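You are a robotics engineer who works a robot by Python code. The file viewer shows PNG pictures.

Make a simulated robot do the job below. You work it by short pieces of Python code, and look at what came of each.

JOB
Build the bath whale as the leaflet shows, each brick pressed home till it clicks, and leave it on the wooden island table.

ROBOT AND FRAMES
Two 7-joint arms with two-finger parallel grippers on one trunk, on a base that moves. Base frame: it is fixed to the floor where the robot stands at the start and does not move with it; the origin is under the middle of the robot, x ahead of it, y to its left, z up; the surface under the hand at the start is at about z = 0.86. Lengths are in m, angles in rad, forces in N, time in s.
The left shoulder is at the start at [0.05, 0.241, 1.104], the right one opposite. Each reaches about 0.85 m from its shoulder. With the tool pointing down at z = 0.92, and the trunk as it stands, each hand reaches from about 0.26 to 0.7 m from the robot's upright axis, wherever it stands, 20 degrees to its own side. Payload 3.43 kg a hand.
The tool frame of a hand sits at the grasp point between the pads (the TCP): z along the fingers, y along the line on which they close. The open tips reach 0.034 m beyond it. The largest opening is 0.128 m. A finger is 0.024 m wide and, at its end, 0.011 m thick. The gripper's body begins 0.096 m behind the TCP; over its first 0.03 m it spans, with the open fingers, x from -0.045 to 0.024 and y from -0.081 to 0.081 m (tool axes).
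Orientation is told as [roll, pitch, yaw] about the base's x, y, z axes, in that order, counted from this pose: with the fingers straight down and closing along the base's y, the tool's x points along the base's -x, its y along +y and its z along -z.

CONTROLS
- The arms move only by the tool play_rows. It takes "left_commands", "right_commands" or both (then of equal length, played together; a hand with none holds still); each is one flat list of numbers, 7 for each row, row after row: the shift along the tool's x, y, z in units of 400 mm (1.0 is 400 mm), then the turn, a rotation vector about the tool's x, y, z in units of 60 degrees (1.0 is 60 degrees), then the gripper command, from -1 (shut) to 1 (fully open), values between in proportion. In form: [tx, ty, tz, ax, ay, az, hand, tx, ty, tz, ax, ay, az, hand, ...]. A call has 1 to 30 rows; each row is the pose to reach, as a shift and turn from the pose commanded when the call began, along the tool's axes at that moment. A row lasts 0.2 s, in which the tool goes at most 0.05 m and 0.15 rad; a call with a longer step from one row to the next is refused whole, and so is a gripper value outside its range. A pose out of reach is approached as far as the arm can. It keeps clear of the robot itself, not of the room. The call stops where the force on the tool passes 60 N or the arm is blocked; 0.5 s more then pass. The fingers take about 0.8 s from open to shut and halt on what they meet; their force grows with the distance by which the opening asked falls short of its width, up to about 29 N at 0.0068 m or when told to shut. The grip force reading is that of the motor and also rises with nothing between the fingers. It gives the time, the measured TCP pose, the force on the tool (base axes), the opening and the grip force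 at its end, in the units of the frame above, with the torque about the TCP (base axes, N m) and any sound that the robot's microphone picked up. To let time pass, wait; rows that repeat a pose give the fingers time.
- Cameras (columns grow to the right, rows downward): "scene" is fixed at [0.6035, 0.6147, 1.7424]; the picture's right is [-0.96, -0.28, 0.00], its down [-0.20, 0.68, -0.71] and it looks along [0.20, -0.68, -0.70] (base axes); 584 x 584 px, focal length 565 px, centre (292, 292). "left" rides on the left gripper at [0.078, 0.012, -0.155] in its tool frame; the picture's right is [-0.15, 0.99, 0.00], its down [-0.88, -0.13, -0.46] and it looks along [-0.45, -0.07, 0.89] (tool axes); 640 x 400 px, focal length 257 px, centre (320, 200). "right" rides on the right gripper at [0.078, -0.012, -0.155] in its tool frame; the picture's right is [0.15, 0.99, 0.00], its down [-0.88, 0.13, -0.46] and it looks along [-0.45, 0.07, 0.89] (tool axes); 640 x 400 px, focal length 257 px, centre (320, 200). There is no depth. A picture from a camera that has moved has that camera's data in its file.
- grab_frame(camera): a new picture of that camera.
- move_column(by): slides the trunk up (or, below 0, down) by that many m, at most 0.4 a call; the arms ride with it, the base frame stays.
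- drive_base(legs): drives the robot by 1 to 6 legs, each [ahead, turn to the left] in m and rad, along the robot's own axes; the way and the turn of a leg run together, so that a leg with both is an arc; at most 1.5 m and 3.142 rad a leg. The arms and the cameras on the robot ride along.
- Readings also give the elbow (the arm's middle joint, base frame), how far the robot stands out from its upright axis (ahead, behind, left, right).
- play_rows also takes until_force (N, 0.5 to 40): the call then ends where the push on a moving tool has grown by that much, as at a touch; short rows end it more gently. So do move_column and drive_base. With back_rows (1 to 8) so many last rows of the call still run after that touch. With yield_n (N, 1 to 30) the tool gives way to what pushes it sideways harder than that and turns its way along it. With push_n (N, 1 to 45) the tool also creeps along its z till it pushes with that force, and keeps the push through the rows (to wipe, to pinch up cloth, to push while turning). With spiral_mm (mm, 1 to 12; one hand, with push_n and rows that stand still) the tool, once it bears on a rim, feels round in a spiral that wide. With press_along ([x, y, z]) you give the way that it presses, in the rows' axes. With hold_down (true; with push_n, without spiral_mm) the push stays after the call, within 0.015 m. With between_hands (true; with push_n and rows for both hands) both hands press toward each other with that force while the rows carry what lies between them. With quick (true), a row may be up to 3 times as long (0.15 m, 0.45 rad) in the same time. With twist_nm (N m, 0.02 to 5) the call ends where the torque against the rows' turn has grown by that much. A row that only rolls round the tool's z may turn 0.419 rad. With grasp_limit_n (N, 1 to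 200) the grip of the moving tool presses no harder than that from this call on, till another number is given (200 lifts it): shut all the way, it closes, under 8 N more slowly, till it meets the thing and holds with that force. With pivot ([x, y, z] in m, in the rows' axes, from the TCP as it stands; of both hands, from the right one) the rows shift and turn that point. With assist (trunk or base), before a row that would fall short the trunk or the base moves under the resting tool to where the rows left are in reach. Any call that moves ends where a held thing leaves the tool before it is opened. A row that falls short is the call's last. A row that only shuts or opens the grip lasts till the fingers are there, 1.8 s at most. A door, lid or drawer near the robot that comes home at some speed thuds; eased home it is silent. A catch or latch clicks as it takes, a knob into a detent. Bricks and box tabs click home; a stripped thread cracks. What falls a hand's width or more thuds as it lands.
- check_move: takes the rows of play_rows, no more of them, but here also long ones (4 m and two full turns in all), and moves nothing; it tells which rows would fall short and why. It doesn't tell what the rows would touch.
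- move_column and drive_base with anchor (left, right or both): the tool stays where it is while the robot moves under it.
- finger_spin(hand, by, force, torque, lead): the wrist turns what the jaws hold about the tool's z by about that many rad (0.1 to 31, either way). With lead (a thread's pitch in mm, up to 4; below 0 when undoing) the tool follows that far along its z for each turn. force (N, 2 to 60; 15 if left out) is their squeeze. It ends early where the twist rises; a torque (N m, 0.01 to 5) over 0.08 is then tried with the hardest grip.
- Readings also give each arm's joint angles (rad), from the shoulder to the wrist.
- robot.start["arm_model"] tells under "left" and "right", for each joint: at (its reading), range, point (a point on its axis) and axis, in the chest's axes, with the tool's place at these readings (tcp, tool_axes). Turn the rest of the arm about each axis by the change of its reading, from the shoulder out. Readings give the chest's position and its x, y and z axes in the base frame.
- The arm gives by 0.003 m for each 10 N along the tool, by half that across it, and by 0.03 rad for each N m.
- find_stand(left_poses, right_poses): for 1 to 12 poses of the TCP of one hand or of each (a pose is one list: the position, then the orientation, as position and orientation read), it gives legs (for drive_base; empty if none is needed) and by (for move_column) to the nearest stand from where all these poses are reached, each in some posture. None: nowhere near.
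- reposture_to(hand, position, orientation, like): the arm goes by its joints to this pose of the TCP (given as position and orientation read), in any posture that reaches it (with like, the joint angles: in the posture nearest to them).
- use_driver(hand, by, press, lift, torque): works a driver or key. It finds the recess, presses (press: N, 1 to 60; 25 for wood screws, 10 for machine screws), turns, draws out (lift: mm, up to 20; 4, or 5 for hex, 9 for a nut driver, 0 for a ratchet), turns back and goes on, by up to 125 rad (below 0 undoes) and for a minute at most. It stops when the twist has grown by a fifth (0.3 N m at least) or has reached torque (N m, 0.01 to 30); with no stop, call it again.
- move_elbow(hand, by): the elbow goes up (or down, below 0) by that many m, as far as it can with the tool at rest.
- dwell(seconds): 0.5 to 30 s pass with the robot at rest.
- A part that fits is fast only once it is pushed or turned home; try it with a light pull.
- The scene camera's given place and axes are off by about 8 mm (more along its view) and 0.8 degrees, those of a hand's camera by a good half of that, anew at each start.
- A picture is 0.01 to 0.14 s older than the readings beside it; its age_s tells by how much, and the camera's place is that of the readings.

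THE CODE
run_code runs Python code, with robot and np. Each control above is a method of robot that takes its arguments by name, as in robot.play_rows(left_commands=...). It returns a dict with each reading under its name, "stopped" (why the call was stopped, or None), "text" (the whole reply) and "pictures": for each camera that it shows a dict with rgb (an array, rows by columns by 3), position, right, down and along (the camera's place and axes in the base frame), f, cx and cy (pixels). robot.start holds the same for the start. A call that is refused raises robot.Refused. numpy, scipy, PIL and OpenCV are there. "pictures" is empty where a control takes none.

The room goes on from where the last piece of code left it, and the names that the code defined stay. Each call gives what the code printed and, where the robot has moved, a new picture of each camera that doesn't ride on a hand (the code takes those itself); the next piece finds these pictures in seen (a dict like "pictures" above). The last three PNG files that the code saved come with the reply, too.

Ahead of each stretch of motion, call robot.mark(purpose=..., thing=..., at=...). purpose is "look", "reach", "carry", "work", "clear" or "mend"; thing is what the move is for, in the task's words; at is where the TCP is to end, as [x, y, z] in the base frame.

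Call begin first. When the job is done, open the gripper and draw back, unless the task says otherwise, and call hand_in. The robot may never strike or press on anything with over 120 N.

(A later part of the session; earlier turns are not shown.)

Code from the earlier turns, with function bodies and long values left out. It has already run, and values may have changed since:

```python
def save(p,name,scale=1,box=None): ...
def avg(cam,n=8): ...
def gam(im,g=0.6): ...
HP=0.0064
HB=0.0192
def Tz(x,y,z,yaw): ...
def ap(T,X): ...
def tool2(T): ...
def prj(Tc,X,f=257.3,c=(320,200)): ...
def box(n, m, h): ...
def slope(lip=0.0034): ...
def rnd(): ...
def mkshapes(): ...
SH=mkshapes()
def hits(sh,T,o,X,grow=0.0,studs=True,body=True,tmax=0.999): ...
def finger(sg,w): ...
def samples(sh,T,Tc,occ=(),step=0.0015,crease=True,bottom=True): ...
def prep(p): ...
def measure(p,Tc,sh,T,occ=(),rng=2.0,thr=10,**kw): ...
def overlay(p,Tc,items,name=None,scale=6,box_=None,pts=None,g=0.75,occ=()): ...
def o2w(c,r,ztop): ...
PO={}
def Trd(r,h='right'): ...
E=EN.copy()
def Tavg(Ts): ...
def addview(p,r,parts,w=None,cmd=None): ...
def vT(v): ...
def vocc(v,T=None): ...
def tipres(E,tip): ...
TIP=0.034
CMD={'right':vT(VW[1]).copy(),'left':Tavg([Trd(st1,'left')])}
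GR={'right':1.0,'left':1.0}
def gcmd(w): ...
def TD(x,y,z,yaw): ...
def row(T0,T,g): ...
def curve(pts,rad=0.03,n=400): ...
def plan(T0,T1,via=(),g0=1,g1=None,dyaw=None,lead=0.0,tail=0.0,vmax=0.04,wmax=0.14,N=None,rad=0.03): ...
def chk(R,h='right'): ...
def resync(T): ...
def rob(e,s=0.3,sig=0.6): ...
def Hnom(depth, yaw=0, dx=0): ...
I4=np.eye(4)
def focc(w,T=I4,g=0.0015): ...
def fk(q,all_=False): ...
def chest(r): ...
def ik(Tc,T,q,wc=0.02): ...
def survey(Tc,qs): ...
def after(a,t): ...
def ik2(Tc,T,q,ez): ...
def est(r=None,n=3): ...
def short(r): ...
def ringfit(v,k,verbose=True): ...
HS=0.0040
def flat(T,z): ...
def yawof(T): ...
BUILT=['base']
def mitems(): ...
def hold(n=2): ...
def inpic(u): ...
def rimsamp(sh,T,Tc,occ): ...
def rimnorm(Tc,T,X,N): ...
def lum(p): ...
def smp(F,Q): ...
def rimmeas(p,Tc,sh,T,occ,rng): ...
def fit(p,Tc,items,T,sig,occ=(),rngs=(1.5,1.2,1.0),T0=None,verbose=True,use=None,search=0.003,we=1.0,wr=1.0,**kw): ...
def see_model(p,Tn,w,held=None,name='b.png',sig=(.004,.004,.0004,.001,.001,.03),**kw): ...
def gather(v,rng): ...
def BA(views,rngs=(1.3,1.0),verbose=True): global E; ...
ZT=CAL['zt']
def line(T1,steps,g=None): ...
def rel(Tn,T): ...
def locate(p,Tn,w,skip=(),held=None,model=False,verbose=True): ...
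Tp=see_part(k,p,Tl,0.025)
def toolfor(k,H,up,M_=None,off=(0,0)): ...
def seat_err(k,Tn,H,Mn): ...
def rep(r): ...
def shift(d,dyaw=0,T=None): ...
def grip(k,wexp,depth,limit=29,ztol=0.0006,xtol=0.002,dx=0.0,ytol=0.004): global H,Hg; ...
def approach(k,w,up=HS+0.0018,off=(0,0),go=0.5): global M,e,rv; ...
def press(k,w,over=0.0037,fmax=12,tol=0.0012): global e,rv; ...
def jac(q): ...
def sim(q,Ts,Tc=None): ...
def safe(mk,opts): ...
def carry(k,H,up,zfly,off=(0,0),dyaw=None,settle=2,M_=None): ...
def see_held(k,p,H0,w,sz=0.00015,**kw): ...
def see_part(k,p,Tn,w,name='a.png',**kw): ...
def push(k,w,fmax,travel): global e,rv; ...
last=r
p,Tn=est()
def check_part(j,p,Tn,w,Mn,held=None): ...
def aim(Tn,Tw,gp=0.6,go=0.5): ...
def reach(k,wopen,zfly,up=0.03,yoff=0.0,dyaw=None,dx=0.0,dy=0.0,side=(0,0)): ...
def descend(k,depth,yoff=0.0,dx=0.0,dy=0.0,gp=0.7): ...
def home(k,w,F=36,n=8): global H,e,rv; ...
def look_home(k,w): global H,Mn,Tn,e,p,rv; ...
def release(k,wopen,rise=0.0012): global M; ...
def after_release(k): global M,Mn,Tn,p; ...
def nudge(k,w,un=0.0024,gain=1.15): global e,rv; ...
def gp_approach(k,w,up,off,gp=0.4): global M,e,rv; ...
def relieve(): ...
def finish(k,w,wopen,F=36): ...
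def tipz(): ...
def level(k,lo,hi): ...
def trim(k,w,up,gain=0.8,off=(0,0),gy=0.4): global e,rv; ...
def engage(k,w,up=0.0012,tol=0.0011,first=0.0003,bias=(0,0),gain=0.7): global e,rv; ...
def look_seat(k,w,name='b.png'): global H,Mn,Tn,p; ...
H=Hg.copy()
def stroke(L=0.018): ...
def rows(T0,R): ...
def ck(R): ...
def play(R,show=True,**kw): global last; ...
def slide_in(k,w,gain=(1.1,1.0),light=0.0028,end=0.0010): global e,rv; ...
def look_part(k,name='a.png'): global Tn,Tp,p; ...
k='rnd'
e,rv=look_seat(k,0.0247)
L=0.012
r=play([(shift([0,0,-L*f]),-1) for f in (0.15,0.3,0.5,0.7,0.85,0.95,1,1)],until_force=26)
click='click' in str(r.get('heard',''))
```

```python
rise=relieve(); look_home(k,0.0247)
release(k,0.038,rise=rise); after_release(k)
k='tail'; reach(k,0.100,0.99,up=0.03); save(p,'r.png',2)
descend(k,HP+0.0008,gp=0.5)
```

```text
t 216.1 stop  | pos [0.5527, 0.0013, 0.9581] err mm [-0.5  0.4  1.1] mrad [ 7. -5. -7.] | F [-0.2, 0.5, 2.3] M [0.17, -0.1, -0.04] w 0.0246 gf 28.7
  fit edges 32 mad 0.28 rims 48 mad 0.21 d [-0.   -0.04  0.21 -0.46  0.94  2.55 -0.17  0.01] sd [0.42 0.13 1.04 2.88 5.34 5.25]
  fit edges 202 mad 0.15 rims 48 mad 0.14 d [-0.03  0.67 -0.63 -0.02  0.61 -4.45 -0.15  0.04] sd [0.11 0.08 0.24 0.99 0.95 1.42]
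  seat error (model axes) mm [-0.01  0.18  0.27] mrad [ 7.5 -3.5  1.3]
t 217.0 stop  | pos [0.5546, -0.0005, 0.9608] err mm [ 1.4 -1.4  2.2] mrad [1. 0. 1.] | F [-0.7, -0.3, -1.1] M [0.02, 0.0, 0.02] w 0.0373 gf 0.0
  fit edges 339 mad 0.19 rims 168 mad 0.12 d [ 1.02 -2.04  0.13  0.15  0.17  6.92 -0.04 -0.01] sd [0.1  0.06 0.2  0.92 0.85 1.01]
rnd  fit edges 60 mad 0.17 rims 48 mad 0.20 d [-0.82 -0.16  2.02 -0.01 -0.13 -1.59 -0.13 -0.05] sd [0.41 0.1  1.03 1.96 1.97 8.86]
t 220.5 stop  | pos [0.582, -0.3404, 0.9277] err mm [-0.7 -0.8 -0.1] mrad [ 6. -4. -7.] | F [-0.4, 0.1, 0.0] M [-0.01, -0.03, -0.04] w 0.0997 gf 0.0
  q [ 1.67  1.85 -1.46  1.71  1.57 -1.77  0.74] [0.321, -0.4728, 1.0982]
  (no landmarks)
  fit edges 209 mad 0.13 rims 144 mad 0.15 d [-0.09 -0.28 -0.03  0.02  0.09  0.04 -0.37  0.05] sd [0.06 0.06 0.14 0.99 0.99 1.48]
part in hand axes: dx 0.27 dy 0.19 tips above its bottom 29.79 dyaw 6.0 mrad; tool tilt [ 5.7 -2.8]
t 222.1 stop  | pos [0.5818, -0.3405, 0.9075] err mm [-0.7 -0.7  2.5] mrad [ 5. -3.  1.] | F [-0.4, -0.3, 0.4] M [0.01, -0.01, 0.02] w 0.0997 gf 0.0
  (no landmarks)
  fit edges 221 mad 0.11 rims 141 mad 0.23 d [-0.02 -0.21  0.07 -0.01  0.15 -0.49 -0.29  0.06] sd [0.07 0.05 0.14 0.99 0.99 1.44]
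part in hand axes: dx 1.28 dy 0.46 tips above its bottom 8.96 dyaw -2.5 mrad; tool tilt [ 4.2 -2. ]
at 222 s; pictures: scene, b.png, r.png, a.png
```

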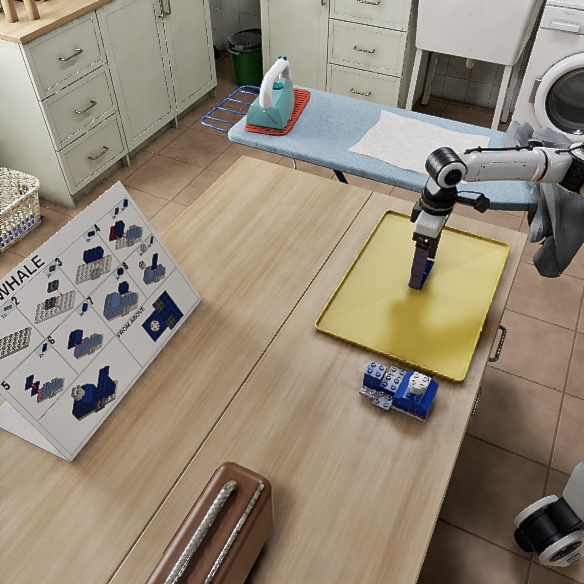

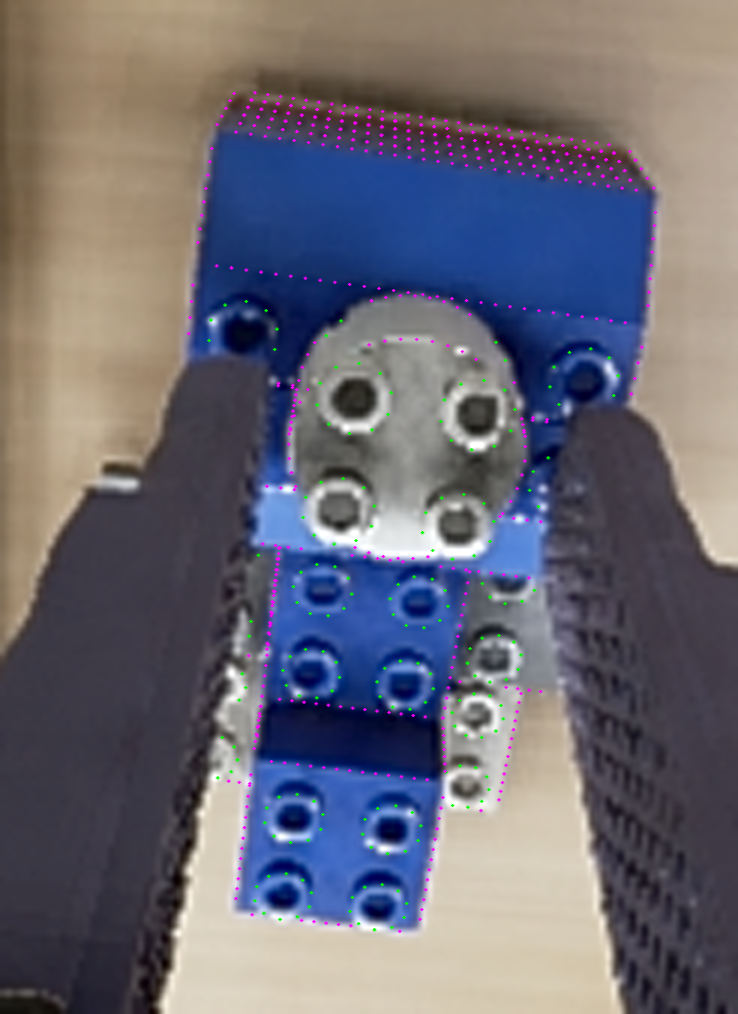

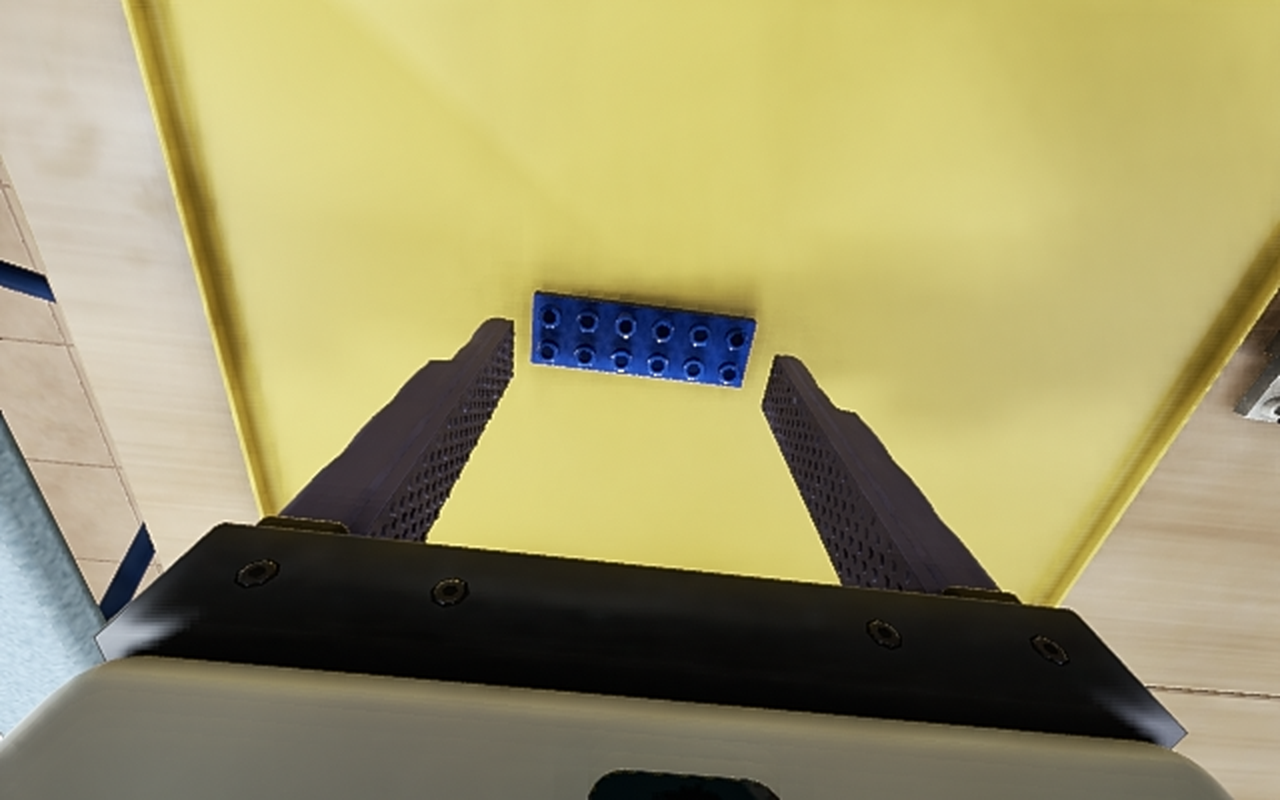

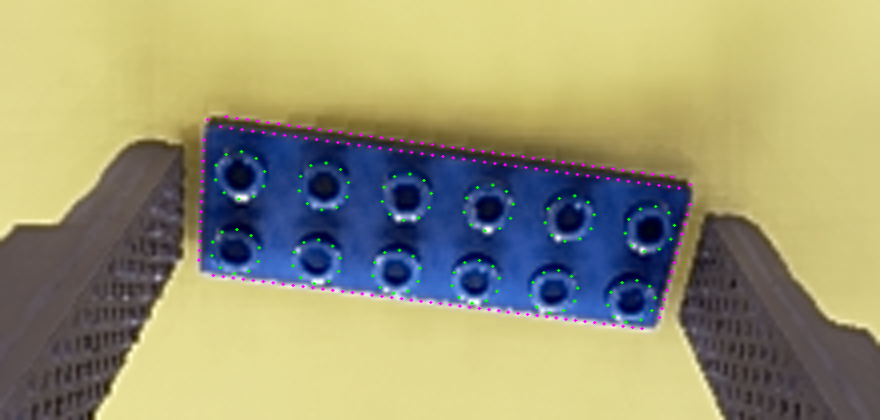

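```python
def look_part(k,name='a.png'):
    global p,Tn,Tp
    w=last['right_grip_width']; p,Tn=est()
    T,m=fit(p,Tn@E,[(SH[k],I4)],Tz(PO[k][0],PO[k][1],ZT,PO[k][3]),[.005,.005,.0005,.001,.001,.05],focc(w,Tn,0.0006))
    dz=ZT-T[2,3]; Tn[2,3]+=dz; T[2,3]+=dz; Tp=T
    u=prj(Tn@E,T[:3,3]); overlay(p,Tn@E,[(SH[k],T)],name,scale=4,box_=(int(u[0]-110),max(0,int(u[1]-55)),int(u[0]+110),int(u[1]+50)))
    print(rel(Tn,Tp)); return Tp
look_part(k)
level(k,HP+0.0004,HP+0.0016)
grip(k,0.0887,HP+0.001,limit=200,ztol=0.002)
assert HP<H[2,3]-TIP<HP+0.0022,H[2,3]
```

```text
fit edges 221 mad 0.16 rims 143 mad 0.23 d [-0.12 -0.23  0.29 -0.04  0.17 -0.42 -0.33  0.07] sd [0.11 0.06 0.27 0.99 0.99 1.42]
part in hand axes: dx 1.19 dy 0.44 tips above its bottom 8.73 dyaw -2.4 mrad; tool tilt [ 4.2 -2. ]
t 222.8 stop  | pos [0.5821, -0.3387, 0.9043] err mm [-0.4  1.1  0.3] mrad [ 5. -3.  1.] | F [-0.8, 0.3, 0.0] M [0.01, 0.01, 0.02] w 0.0997 gf 0.1
  fit edges 221 mad 0.15 rims 144 mad 0.18 d [ 0.59  0.6  -0.26 -0.08  0.17 -1.02 -0.35  0.08] sd [0.11 0.05 0.26 0.99 0.99 1.42]
part in hand axes: dx 0.96 dy 0.38 tips above its bottom 6.93 dyaw -3.1 mrad; tool tilt [ 5.4 -1.7]
t 224.1 stop  | pos [0.5824, -0.3387, 0.9043] err mm [-0.1  1.1  0.3] mrad [-2.  0.  1.] | F [0.6, -0.2, -0.3] M [-0.02, -0.01, 0.01] w 0.0885 gf 29.2
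  fit edges 184 mad 0.15 rims 143 mad 0.17 d [ 0.97  0.26 -0.07 -0.01  0.18  0.57 -0.35  0.07] sd [0.13 0.07 0.31 1.   0.99 1.48]
part in hand axes: dx 1.21 dy -0.07 tips above its bottom 6.87 dyaw -2.0 mrad; tool tilt [-2.2  0.6]
at 224 s; pictures: scene, a.png
```

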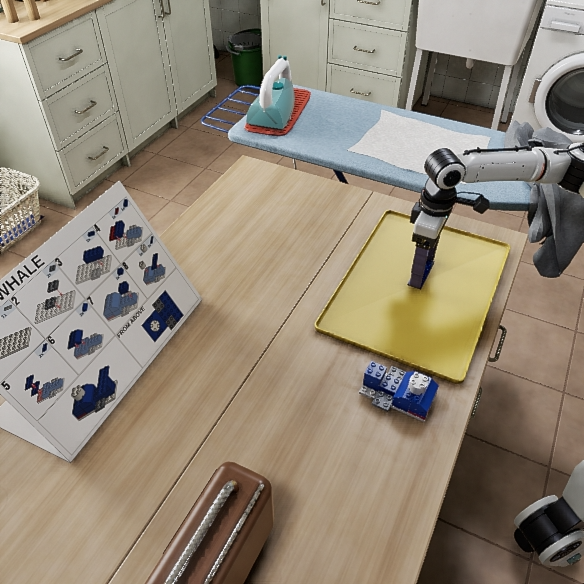

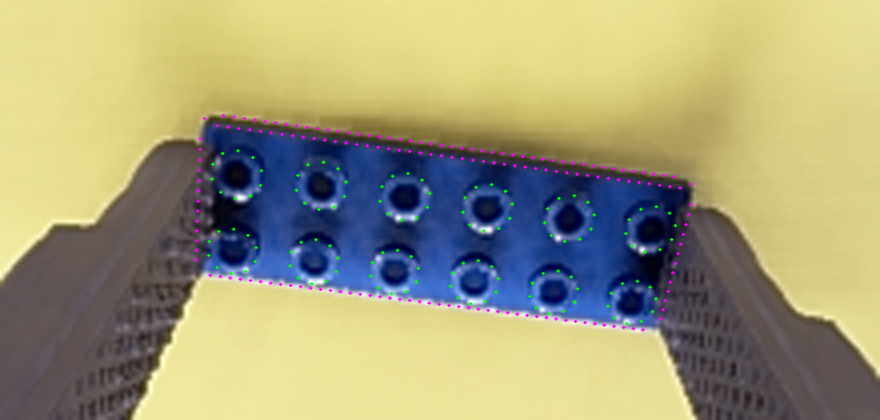

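```python
r=carry(k,H,HS+0.007,0.99)
e,rv=look_seat(k,0.0887)
assert np.hypot(e[0],e[1])<0.004
r=trim(k,0.0887,0.0058,gain=0.75)
```

```text
t 227.6 stop  | pos [0.6318, -0.0168, 0.9566] err mm [1.1 0.6 0. ] mrad [-3.  1.  1.] | F [-0.3, -1.0, 0.3] M [0.01, -0.01, 0.01] w 0.0885 gf 28.9
  q [ 1.64  0.97 -1.39  1.39  1.56 -1.82  1.32] [0.4844, -0.2649, 1.1205]
  fit edges 178 mad 0.12 rims 144 mad 0.14 d [ 0.05  0.03 -0.04  0.06  6.08  0.12 -0.32  0.07] sd [0.07 0.07 0.14 2.83 4.6  1.65]
  fit edges 419 mad 0.20 rims 264 mad 0.19 d [ 0.29  0.25 -0.6  -0.39  0.13 -1.26 -0.09  0.11] sd [0.04 0.04 0.18 0.86 0.83 0.84]
  seat error (model axes) mm [ 0.9   0.32 11.45] mrad [-0.9 -0.4  2.5]
t 228.8 stop  | pos [0.6304, -0.0165, 0.9517] err mm [0.4 1.  0.8] mrad [-4.  0.  3.] | F [0.0, -0.7, 0.4] M [0.04, 0.01, 0.01] w 0.0885 gf 29.2
  fit edges 178 mad 0.12 rims 144 mad 0.13 d [ 0.04  0.03 -0.04 -0.1   6.02  0.24 -0.32  0.08] sd [0.07 0.07 0.14 2.83 4.61 1.66]
  fit edges 392 mad 0.20 rims 251 mad 0.18 d [-0.92  1.03 -0.36 -0.46  0.47 -0.37 -0.1   0.12] sd [0.04 0.04 0.19 0.86 0.83 0.84]
  seat error (model axes) mm [-0.21 -0.12  6.15] mrad [-1.  -0.1  3.1]
at 229 s; pictures: scene, b.png
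```

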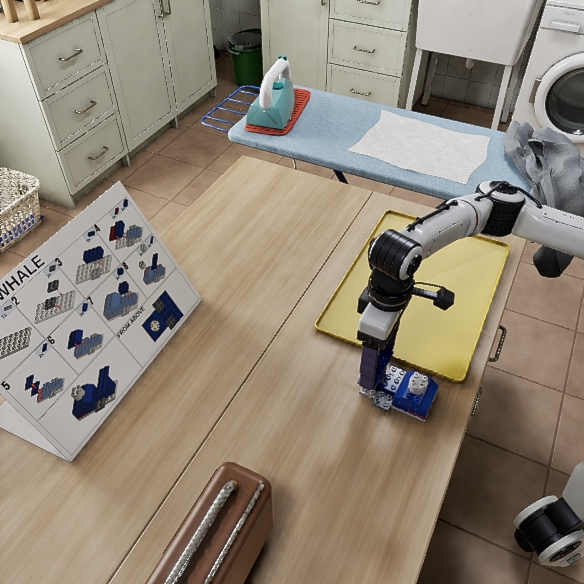

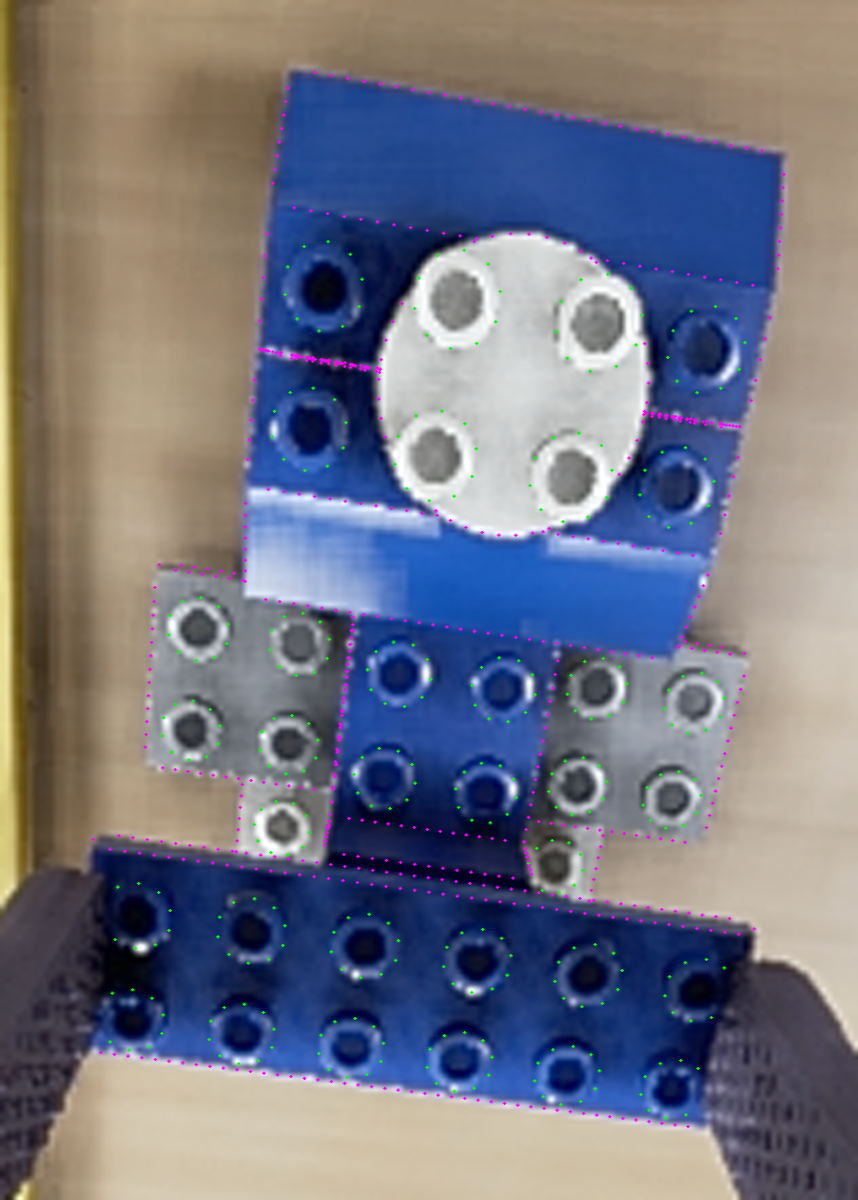

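```python
r=slide_in(k,0.0887,gain=(1.0,1.0),end=0.0012)
```

```text
t 230.6 stop  | pos [0.6297, -0.0184, 0.9504] err mm [-0.5 -0.9  4.4] mrad [-1. -2.  3.] | F [0.4, -0.7, 5.7] M [-0.03, -0.01, 0.0] w 0.0885 gf 29.3
  fit edges 174 mad 0.12 rims 144 mad 0.13 d [ 0.06  0.03 -0.04 -0.14  5.41  0.27 -0.33  0.07] sd [0.07 0.07 0.14 2.83 4.6  1.65]
  fit edges 388 mad 0.20 rims 240 mad 0.15 d [ 0.23 -0.09 -0.17 -0.12  0.36 -1.21 -0.09  0.14] sd [0.04 0.04 0.19 0.85 0.83 0.86]
  seat error (model axes) mm [-0.36 -0.06  3.36] mrad [ 1.2 -2.3  2.6]
at 231 s; pictures: scene, b.png
```

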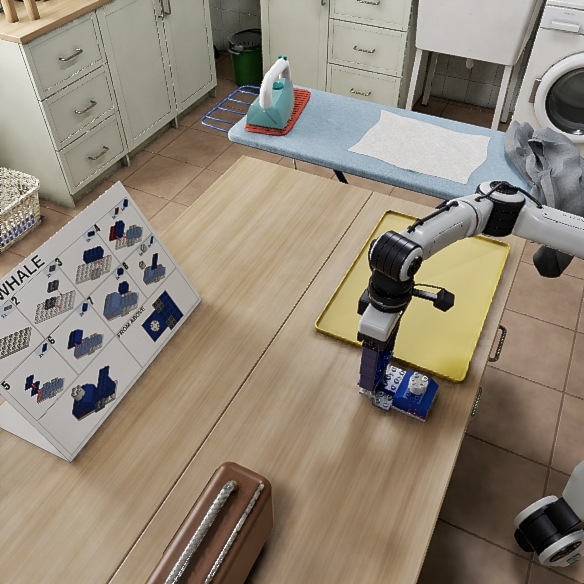

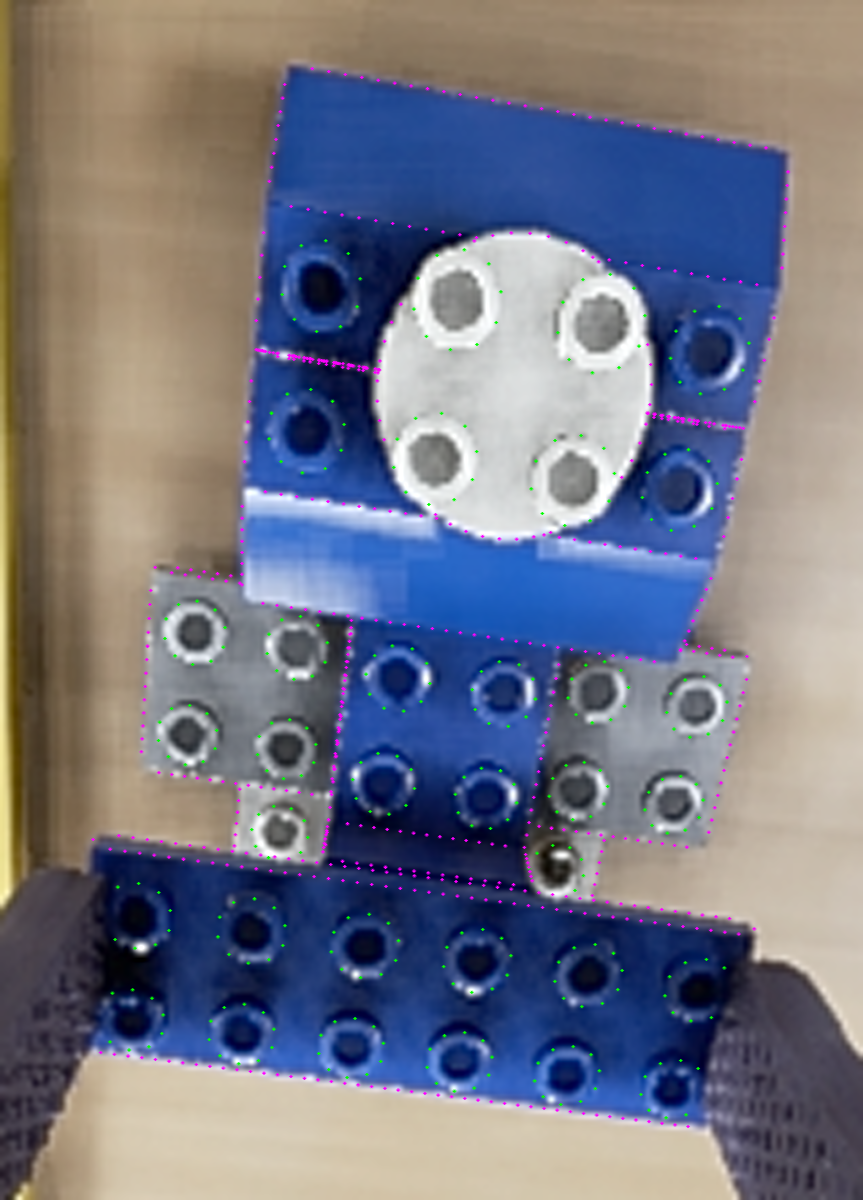

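```python
click,r=stroke(0.0115); print('CLICK',click)
assert click
rise=relieve(); look_home(k,0.0887)
assert abs(e[2])<0.0015
release(k,0.106,rise=rise); after_release(k)
```

```text
t 232.4 stop  | pos [0.6301, -0.0174, 0.9458] err mm [-0.1  0.1 11.3] mrad [-1. -6.  3.] | F [-0.1, -3.4, 19.5] M [-0.13, -0.02, -0.01] w 0.0885 gf 29.0
    {'heard': 'click'}
CLICK True
t 233.2 stop  | pos [0.6302, -0.0174, 0.9459] err mm [-0.   0.1  1.9] mrad [-3. -4.  2.] | F [-0.1, -0.3, 2.0] M [0.04, -0.1, 0.03] w 0.0885 gf 29.6
  fit edges 163 mad 0.15 rims 144 mad 0.14 d [ 0.19  0.06 -0.32  0.21  5.09 -0.01 -0.34  0.06] sd [0.16 0.07 0.38 2.84 4.72 1.66]
  fit edges 383 mad 0.24 rims 240 mad 0.20 d [-0.59 -0.17 -0.11 -0.29  0.76 -2.17 -0.05  0.11] sd [0.04 0.04 0.19 0.86 0.82 0.87]
  seat error (model axes) mm [-0.12  0.06 -0.07] mrad [0.9 0.6 2.7]
t 234.0 stop  | pos [0.6293, -0.018, 0.9479] err mm [-0.9 -0.5  1.5] mrad [-3. -4.  2.] | F [-1.0, -0.6, 0.1] M [0.01, 0.01, -0.01] w 0.1056 gf 0.1
  fit edges 580 mad 0.17 rims 383 mad 0.19 d [ 0.11 -0.58 -0.52 -0.62  0.9   1.51 -0.13  0.09] sd [0.04 0.04 0.1  0.8  0.8  0.58]
tail  fit edges 193 mad 0.11 rims 144 mad 0.14 d [-0.14 -0.01  0.22 -0.07  0.41  1.12 -0.3   0.04] sd [0.13 0.05 0.3  1.91 1.93 1.47]
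at 234 s; pictures: scene, b.png
```

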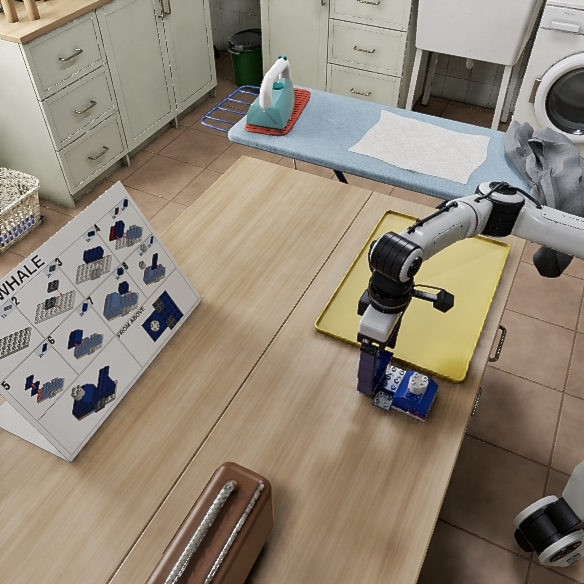

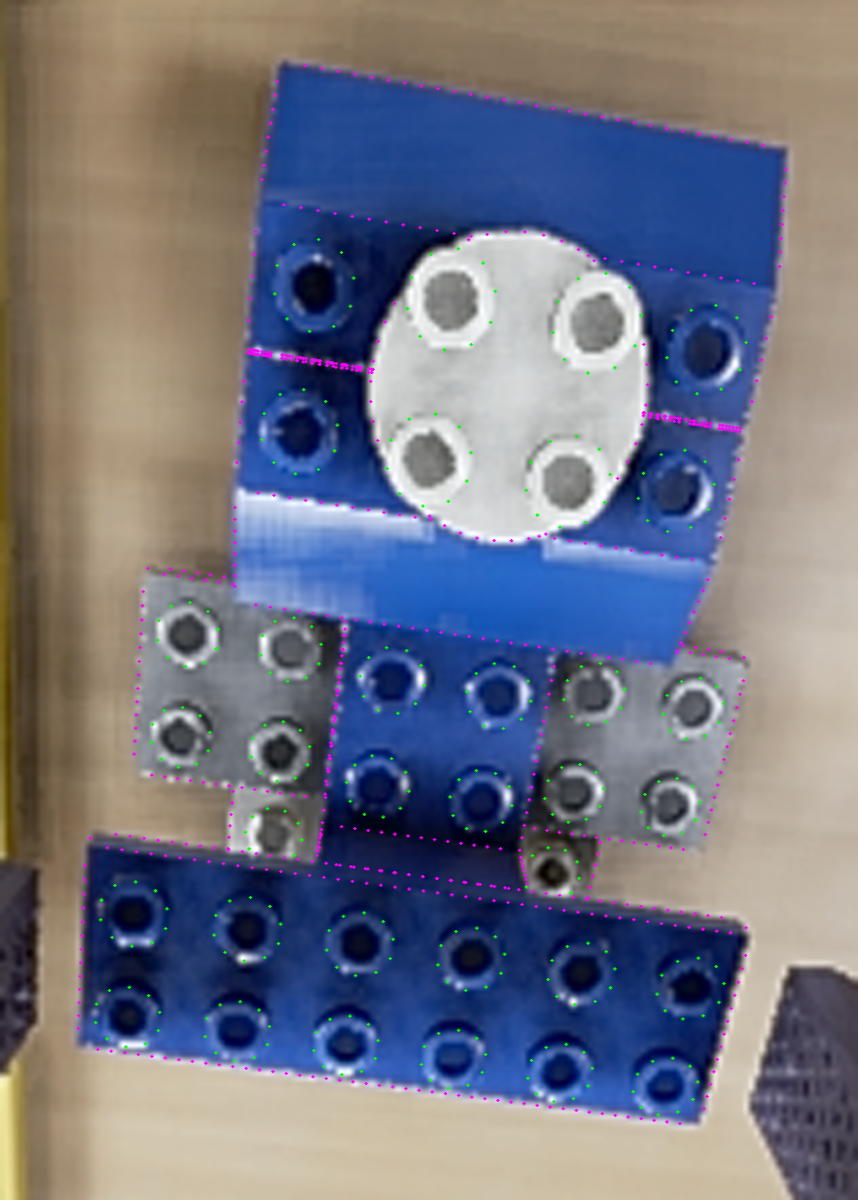

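```python
c=CMD['right'][:3,3]; yw=tool2(CMD['right'])[1][2]
robot.mark(purpose='clear',thing='the finished bath whale',at=[0.59,-0.22,1.0])
R=plan(CMD['right'],TD(0.59,-0.22,1.0,yw),via=[[c[0],c[1],1.0]],g0=GR['right'],g1=1.0,lead=0.02,vmax=0.035,rad=0.025)
assert ck(R).startswith('every row'); r=play(R+[R[-1]])
p,Tn=est(n=8); Mn=see_model(p,Tn,0.128,search=0.004,name='b.png')
for j in BUILT:
    try: check_part(j,p,Tn,0.128,Mn)
    except Exception as ex: print(j,'hidden')
u=prj(Tn@E,ap(Mn,[0,0,0.03])); save(gam(p['rgb'],0.65),'a.png',7,(int(u[0]-75),int(u[1]-85),min(640,int(u[0]+75)),int(u[1]+75)))
S=avg('scene',8); save(gam(S['rgb'],0.7),'s.png',10,(345,345,455,435))
```

```text
t 236.4 stop  | pos [0.591, -0.2182, 1.0011] err mm [1.  1.8 1.1] mrad [ 0. -4.  4.] | F [-0.1, -0.1, -0.2] M [0.03, 0.01, 0.04] w 0.127 gf 0.1
  fit edges 623 mad 0.12 rims 335 mad 0.14 d [ 0.04  1.42 -0.44 -0.22  0.3  -0.26 -0.18 -0.24] sd [0.04 0.13 0.15 0.79 0.81 0.88]
base  fit edges 80 mad 0.07 rims 0 mad 0.00 d [ 0.79 -0.03  0.99  0.02 -0.01 -0.59 -0.28  0.  ] sd [0.91 0.42 1.38 2.   2.   2.54]
g1  fit edges 18 mad 0.15 rims 24 mad 0.19 d [ 0.08 -0.49  0.54  0.01 -0.07  2.   -0.21 -0.4 ] sd [ 0.34  1.51  1.63  2.    2.   14.81]
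g2  fit edges 74 mad 0.10 rims 47 mad 0.15 d [ 0.04 -0.21  0.31 -0.06 -0.06  3.05 -0.3  -0.15] sd [0.22 0.89 1.39 1.99 1.99 8.07]
b2  fit edges 28 mad 0.10 rims 48 mad 0.09 d [ 0.18  0.07  0.22 -0.02 -0.02  3.86 -0.31 -0.21] sd [1.13 0.26 1.41 1.99 1.98 9.16]
red  fit edges 1 mad 0.02 rims 0 mad 0.00 d [-0.2  -0.04  0.    0.   -0.   -0.58 -0.3   0.  ] sd [ 0.81  1.97  3.    2.    2.   19.3 ]
b1  fit edges 7 mad 0.20 rims 0 mad 0.00 d [ 0.18 -0.03  0.   -0.   -0.03  0.52 -0.3   0.  ] sd [ 0.67  1.98  3.    2.    2.   19.21]
p1  fit edges 1 mad 0.00 rims 0 mad 0.00 d [ 0.  -0.   0.  -0.   0.   0.  -0.3  0. ] sd [ 0.8   1.97  3.    2.    2.   19.3 ]
p2  fit edges 1 mad 0.01 rims 0 mad 0.00 d [ 0.13  0.03 -0.   -0.    0.    0.37 -0.3   0.  ] sd [ 0.8   1.97  3.    2.    2.   19.29]
sA  fit edges 84 mad 0.12 rims 12 mad 0.24 d [-0.01 -0.32  0.4  -0.17 -0.06  0.2  -0.21 -0.25] sd [0.14 1.07 1.33 1.93 1.98 4.37]
sB  fit edges 82 mad 0.15 rims 12 mad 0.20 d [-0.03  0.19  0.39  0.13 -0.56  2.01 -0.24 -0.21] sd [0.17 0.93 1.14 1.9  1.96 3.63]
b22  fit edges 13 mad 0.08 rims 0 mad 0.00 d [-0.28  0.16 -0.   -0.   -0.01 -7.13 -0.31  0.  ] sd [ 0.56  1.93  3.    2.    2.   13.13]
rnd  fit edges 68 mad 0.19 rims 48 mad 0.14 d [ 0.1  -1.03  1.13 -0.12 -0.29  4.24 -0.13 -0.16] sd [0.08 0.91 0.97 1.96 1.93 8.75]
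tail  fit edges 189 mad 0.11 rims 144 mad 0.14 d [-0.09 -0.1   0.13  0.4   0.35  0.77 -0.29 -0.26] sd [0.17 0.49 0.56 1.83 1.94 1.8 ]
at 236 s; pictures: scene, b.png, a.png, s.png
```

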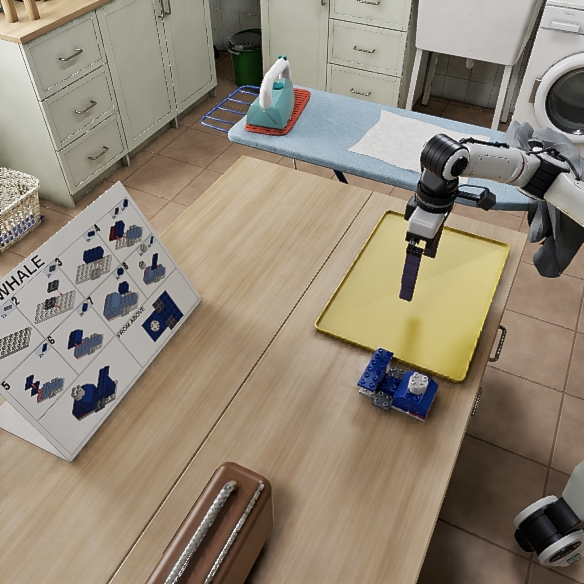

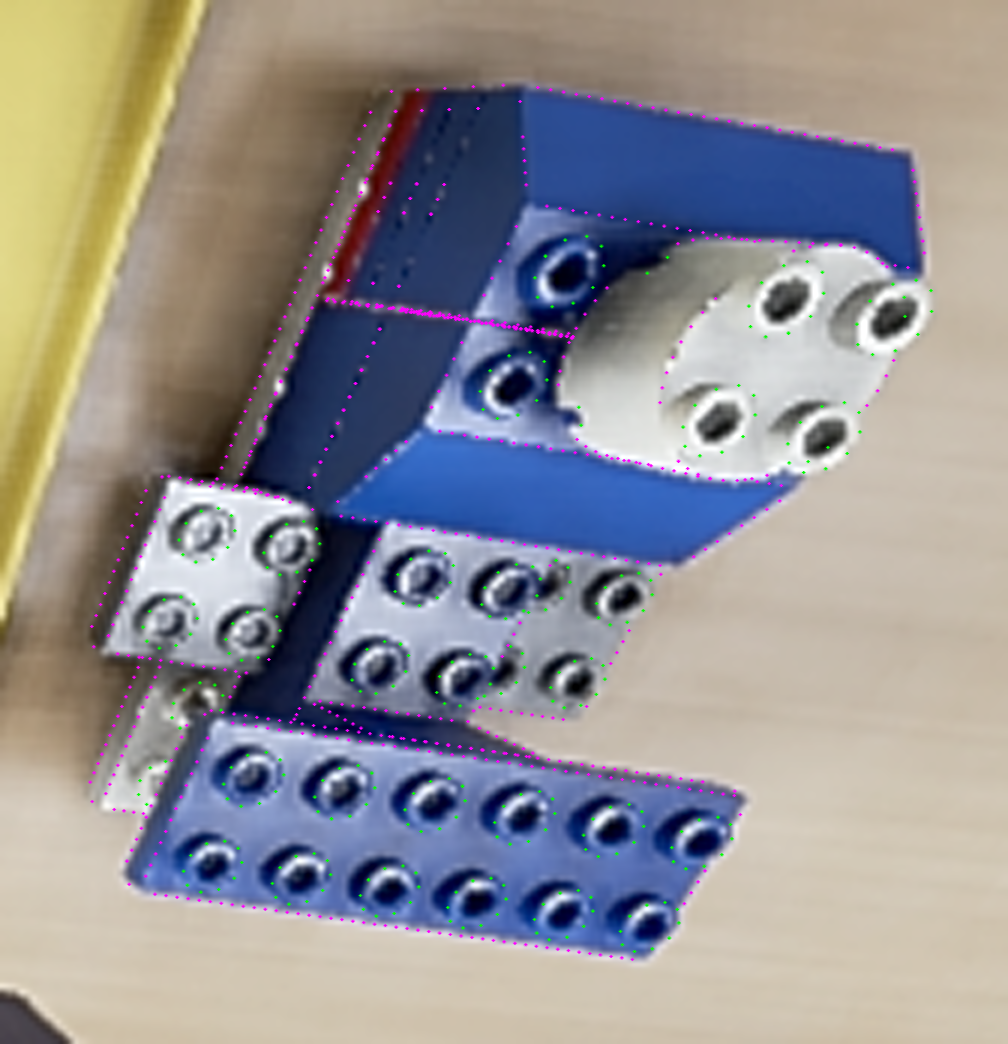

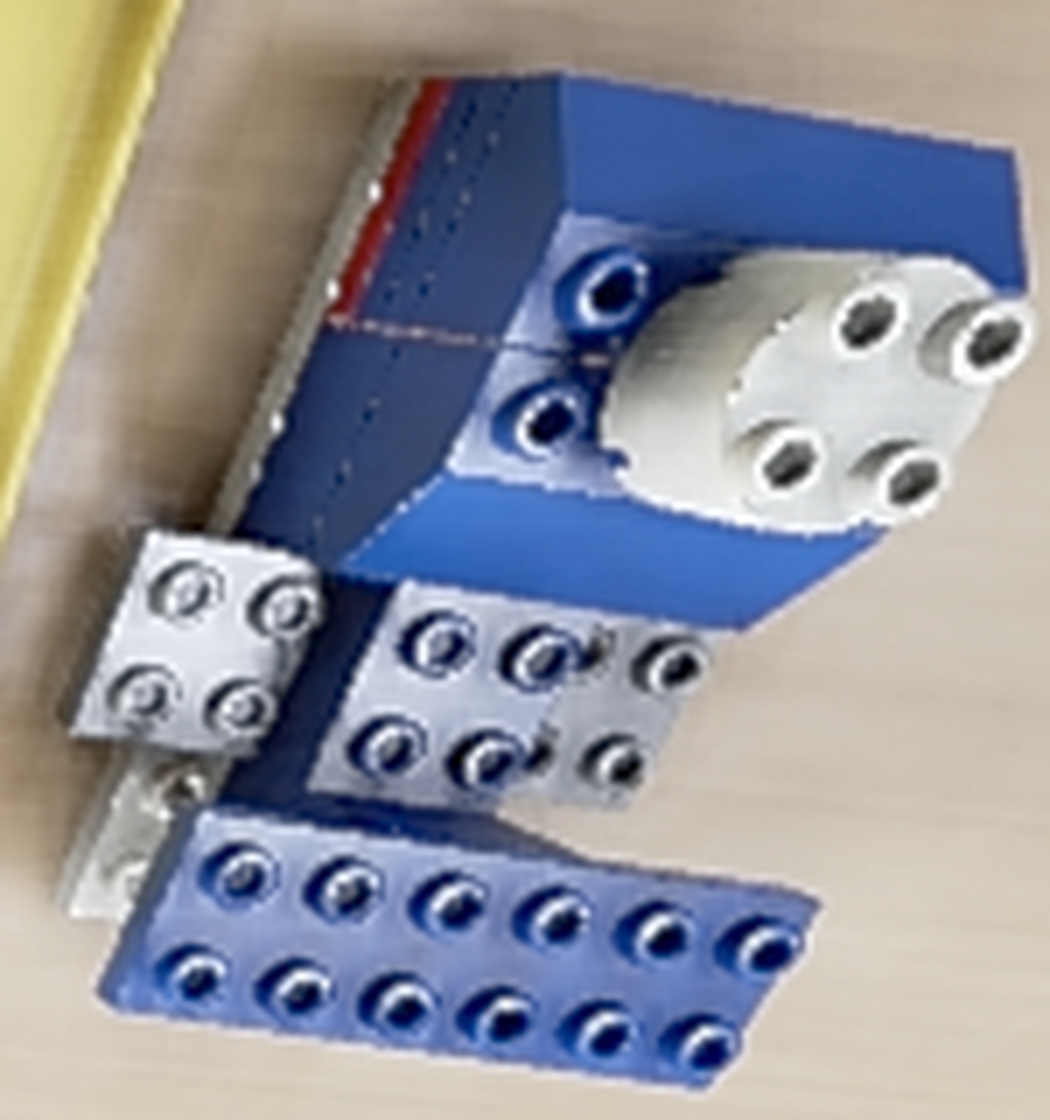

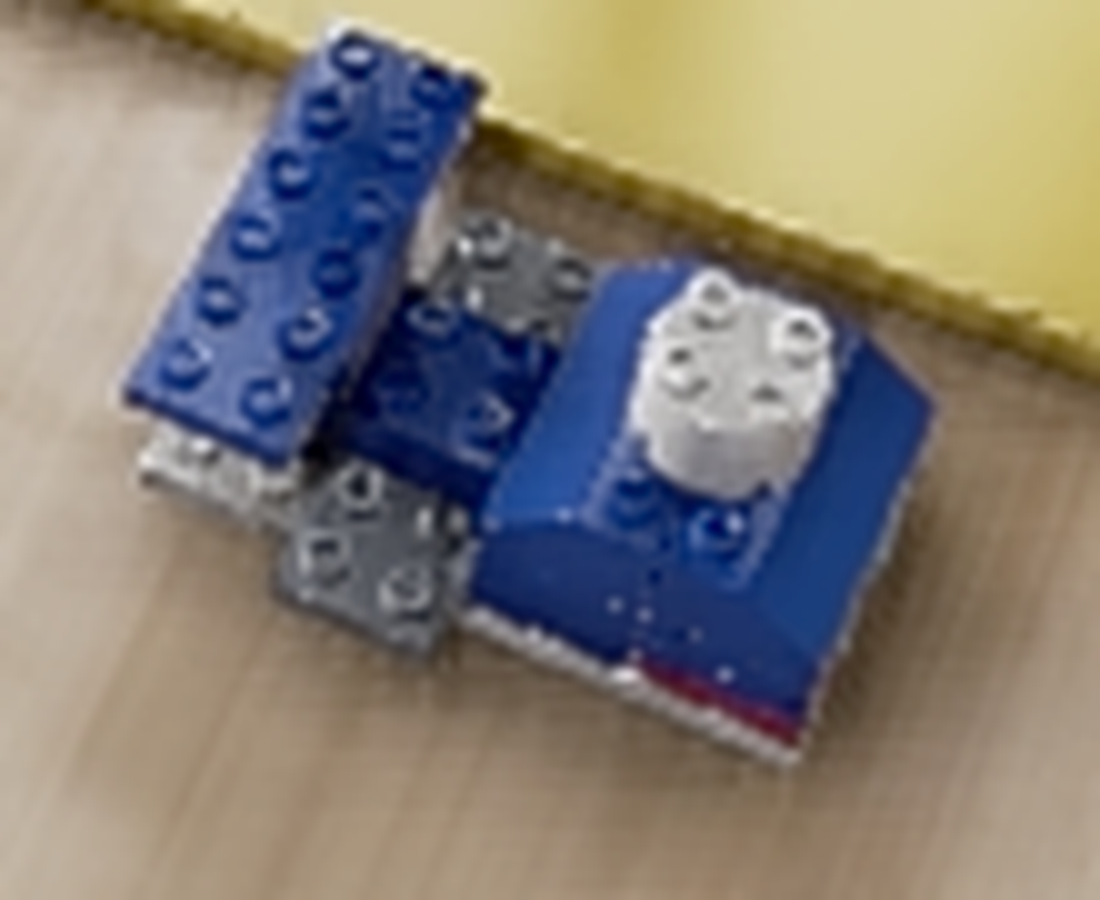

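Request:
hand_in()

```text
Handed in.
```

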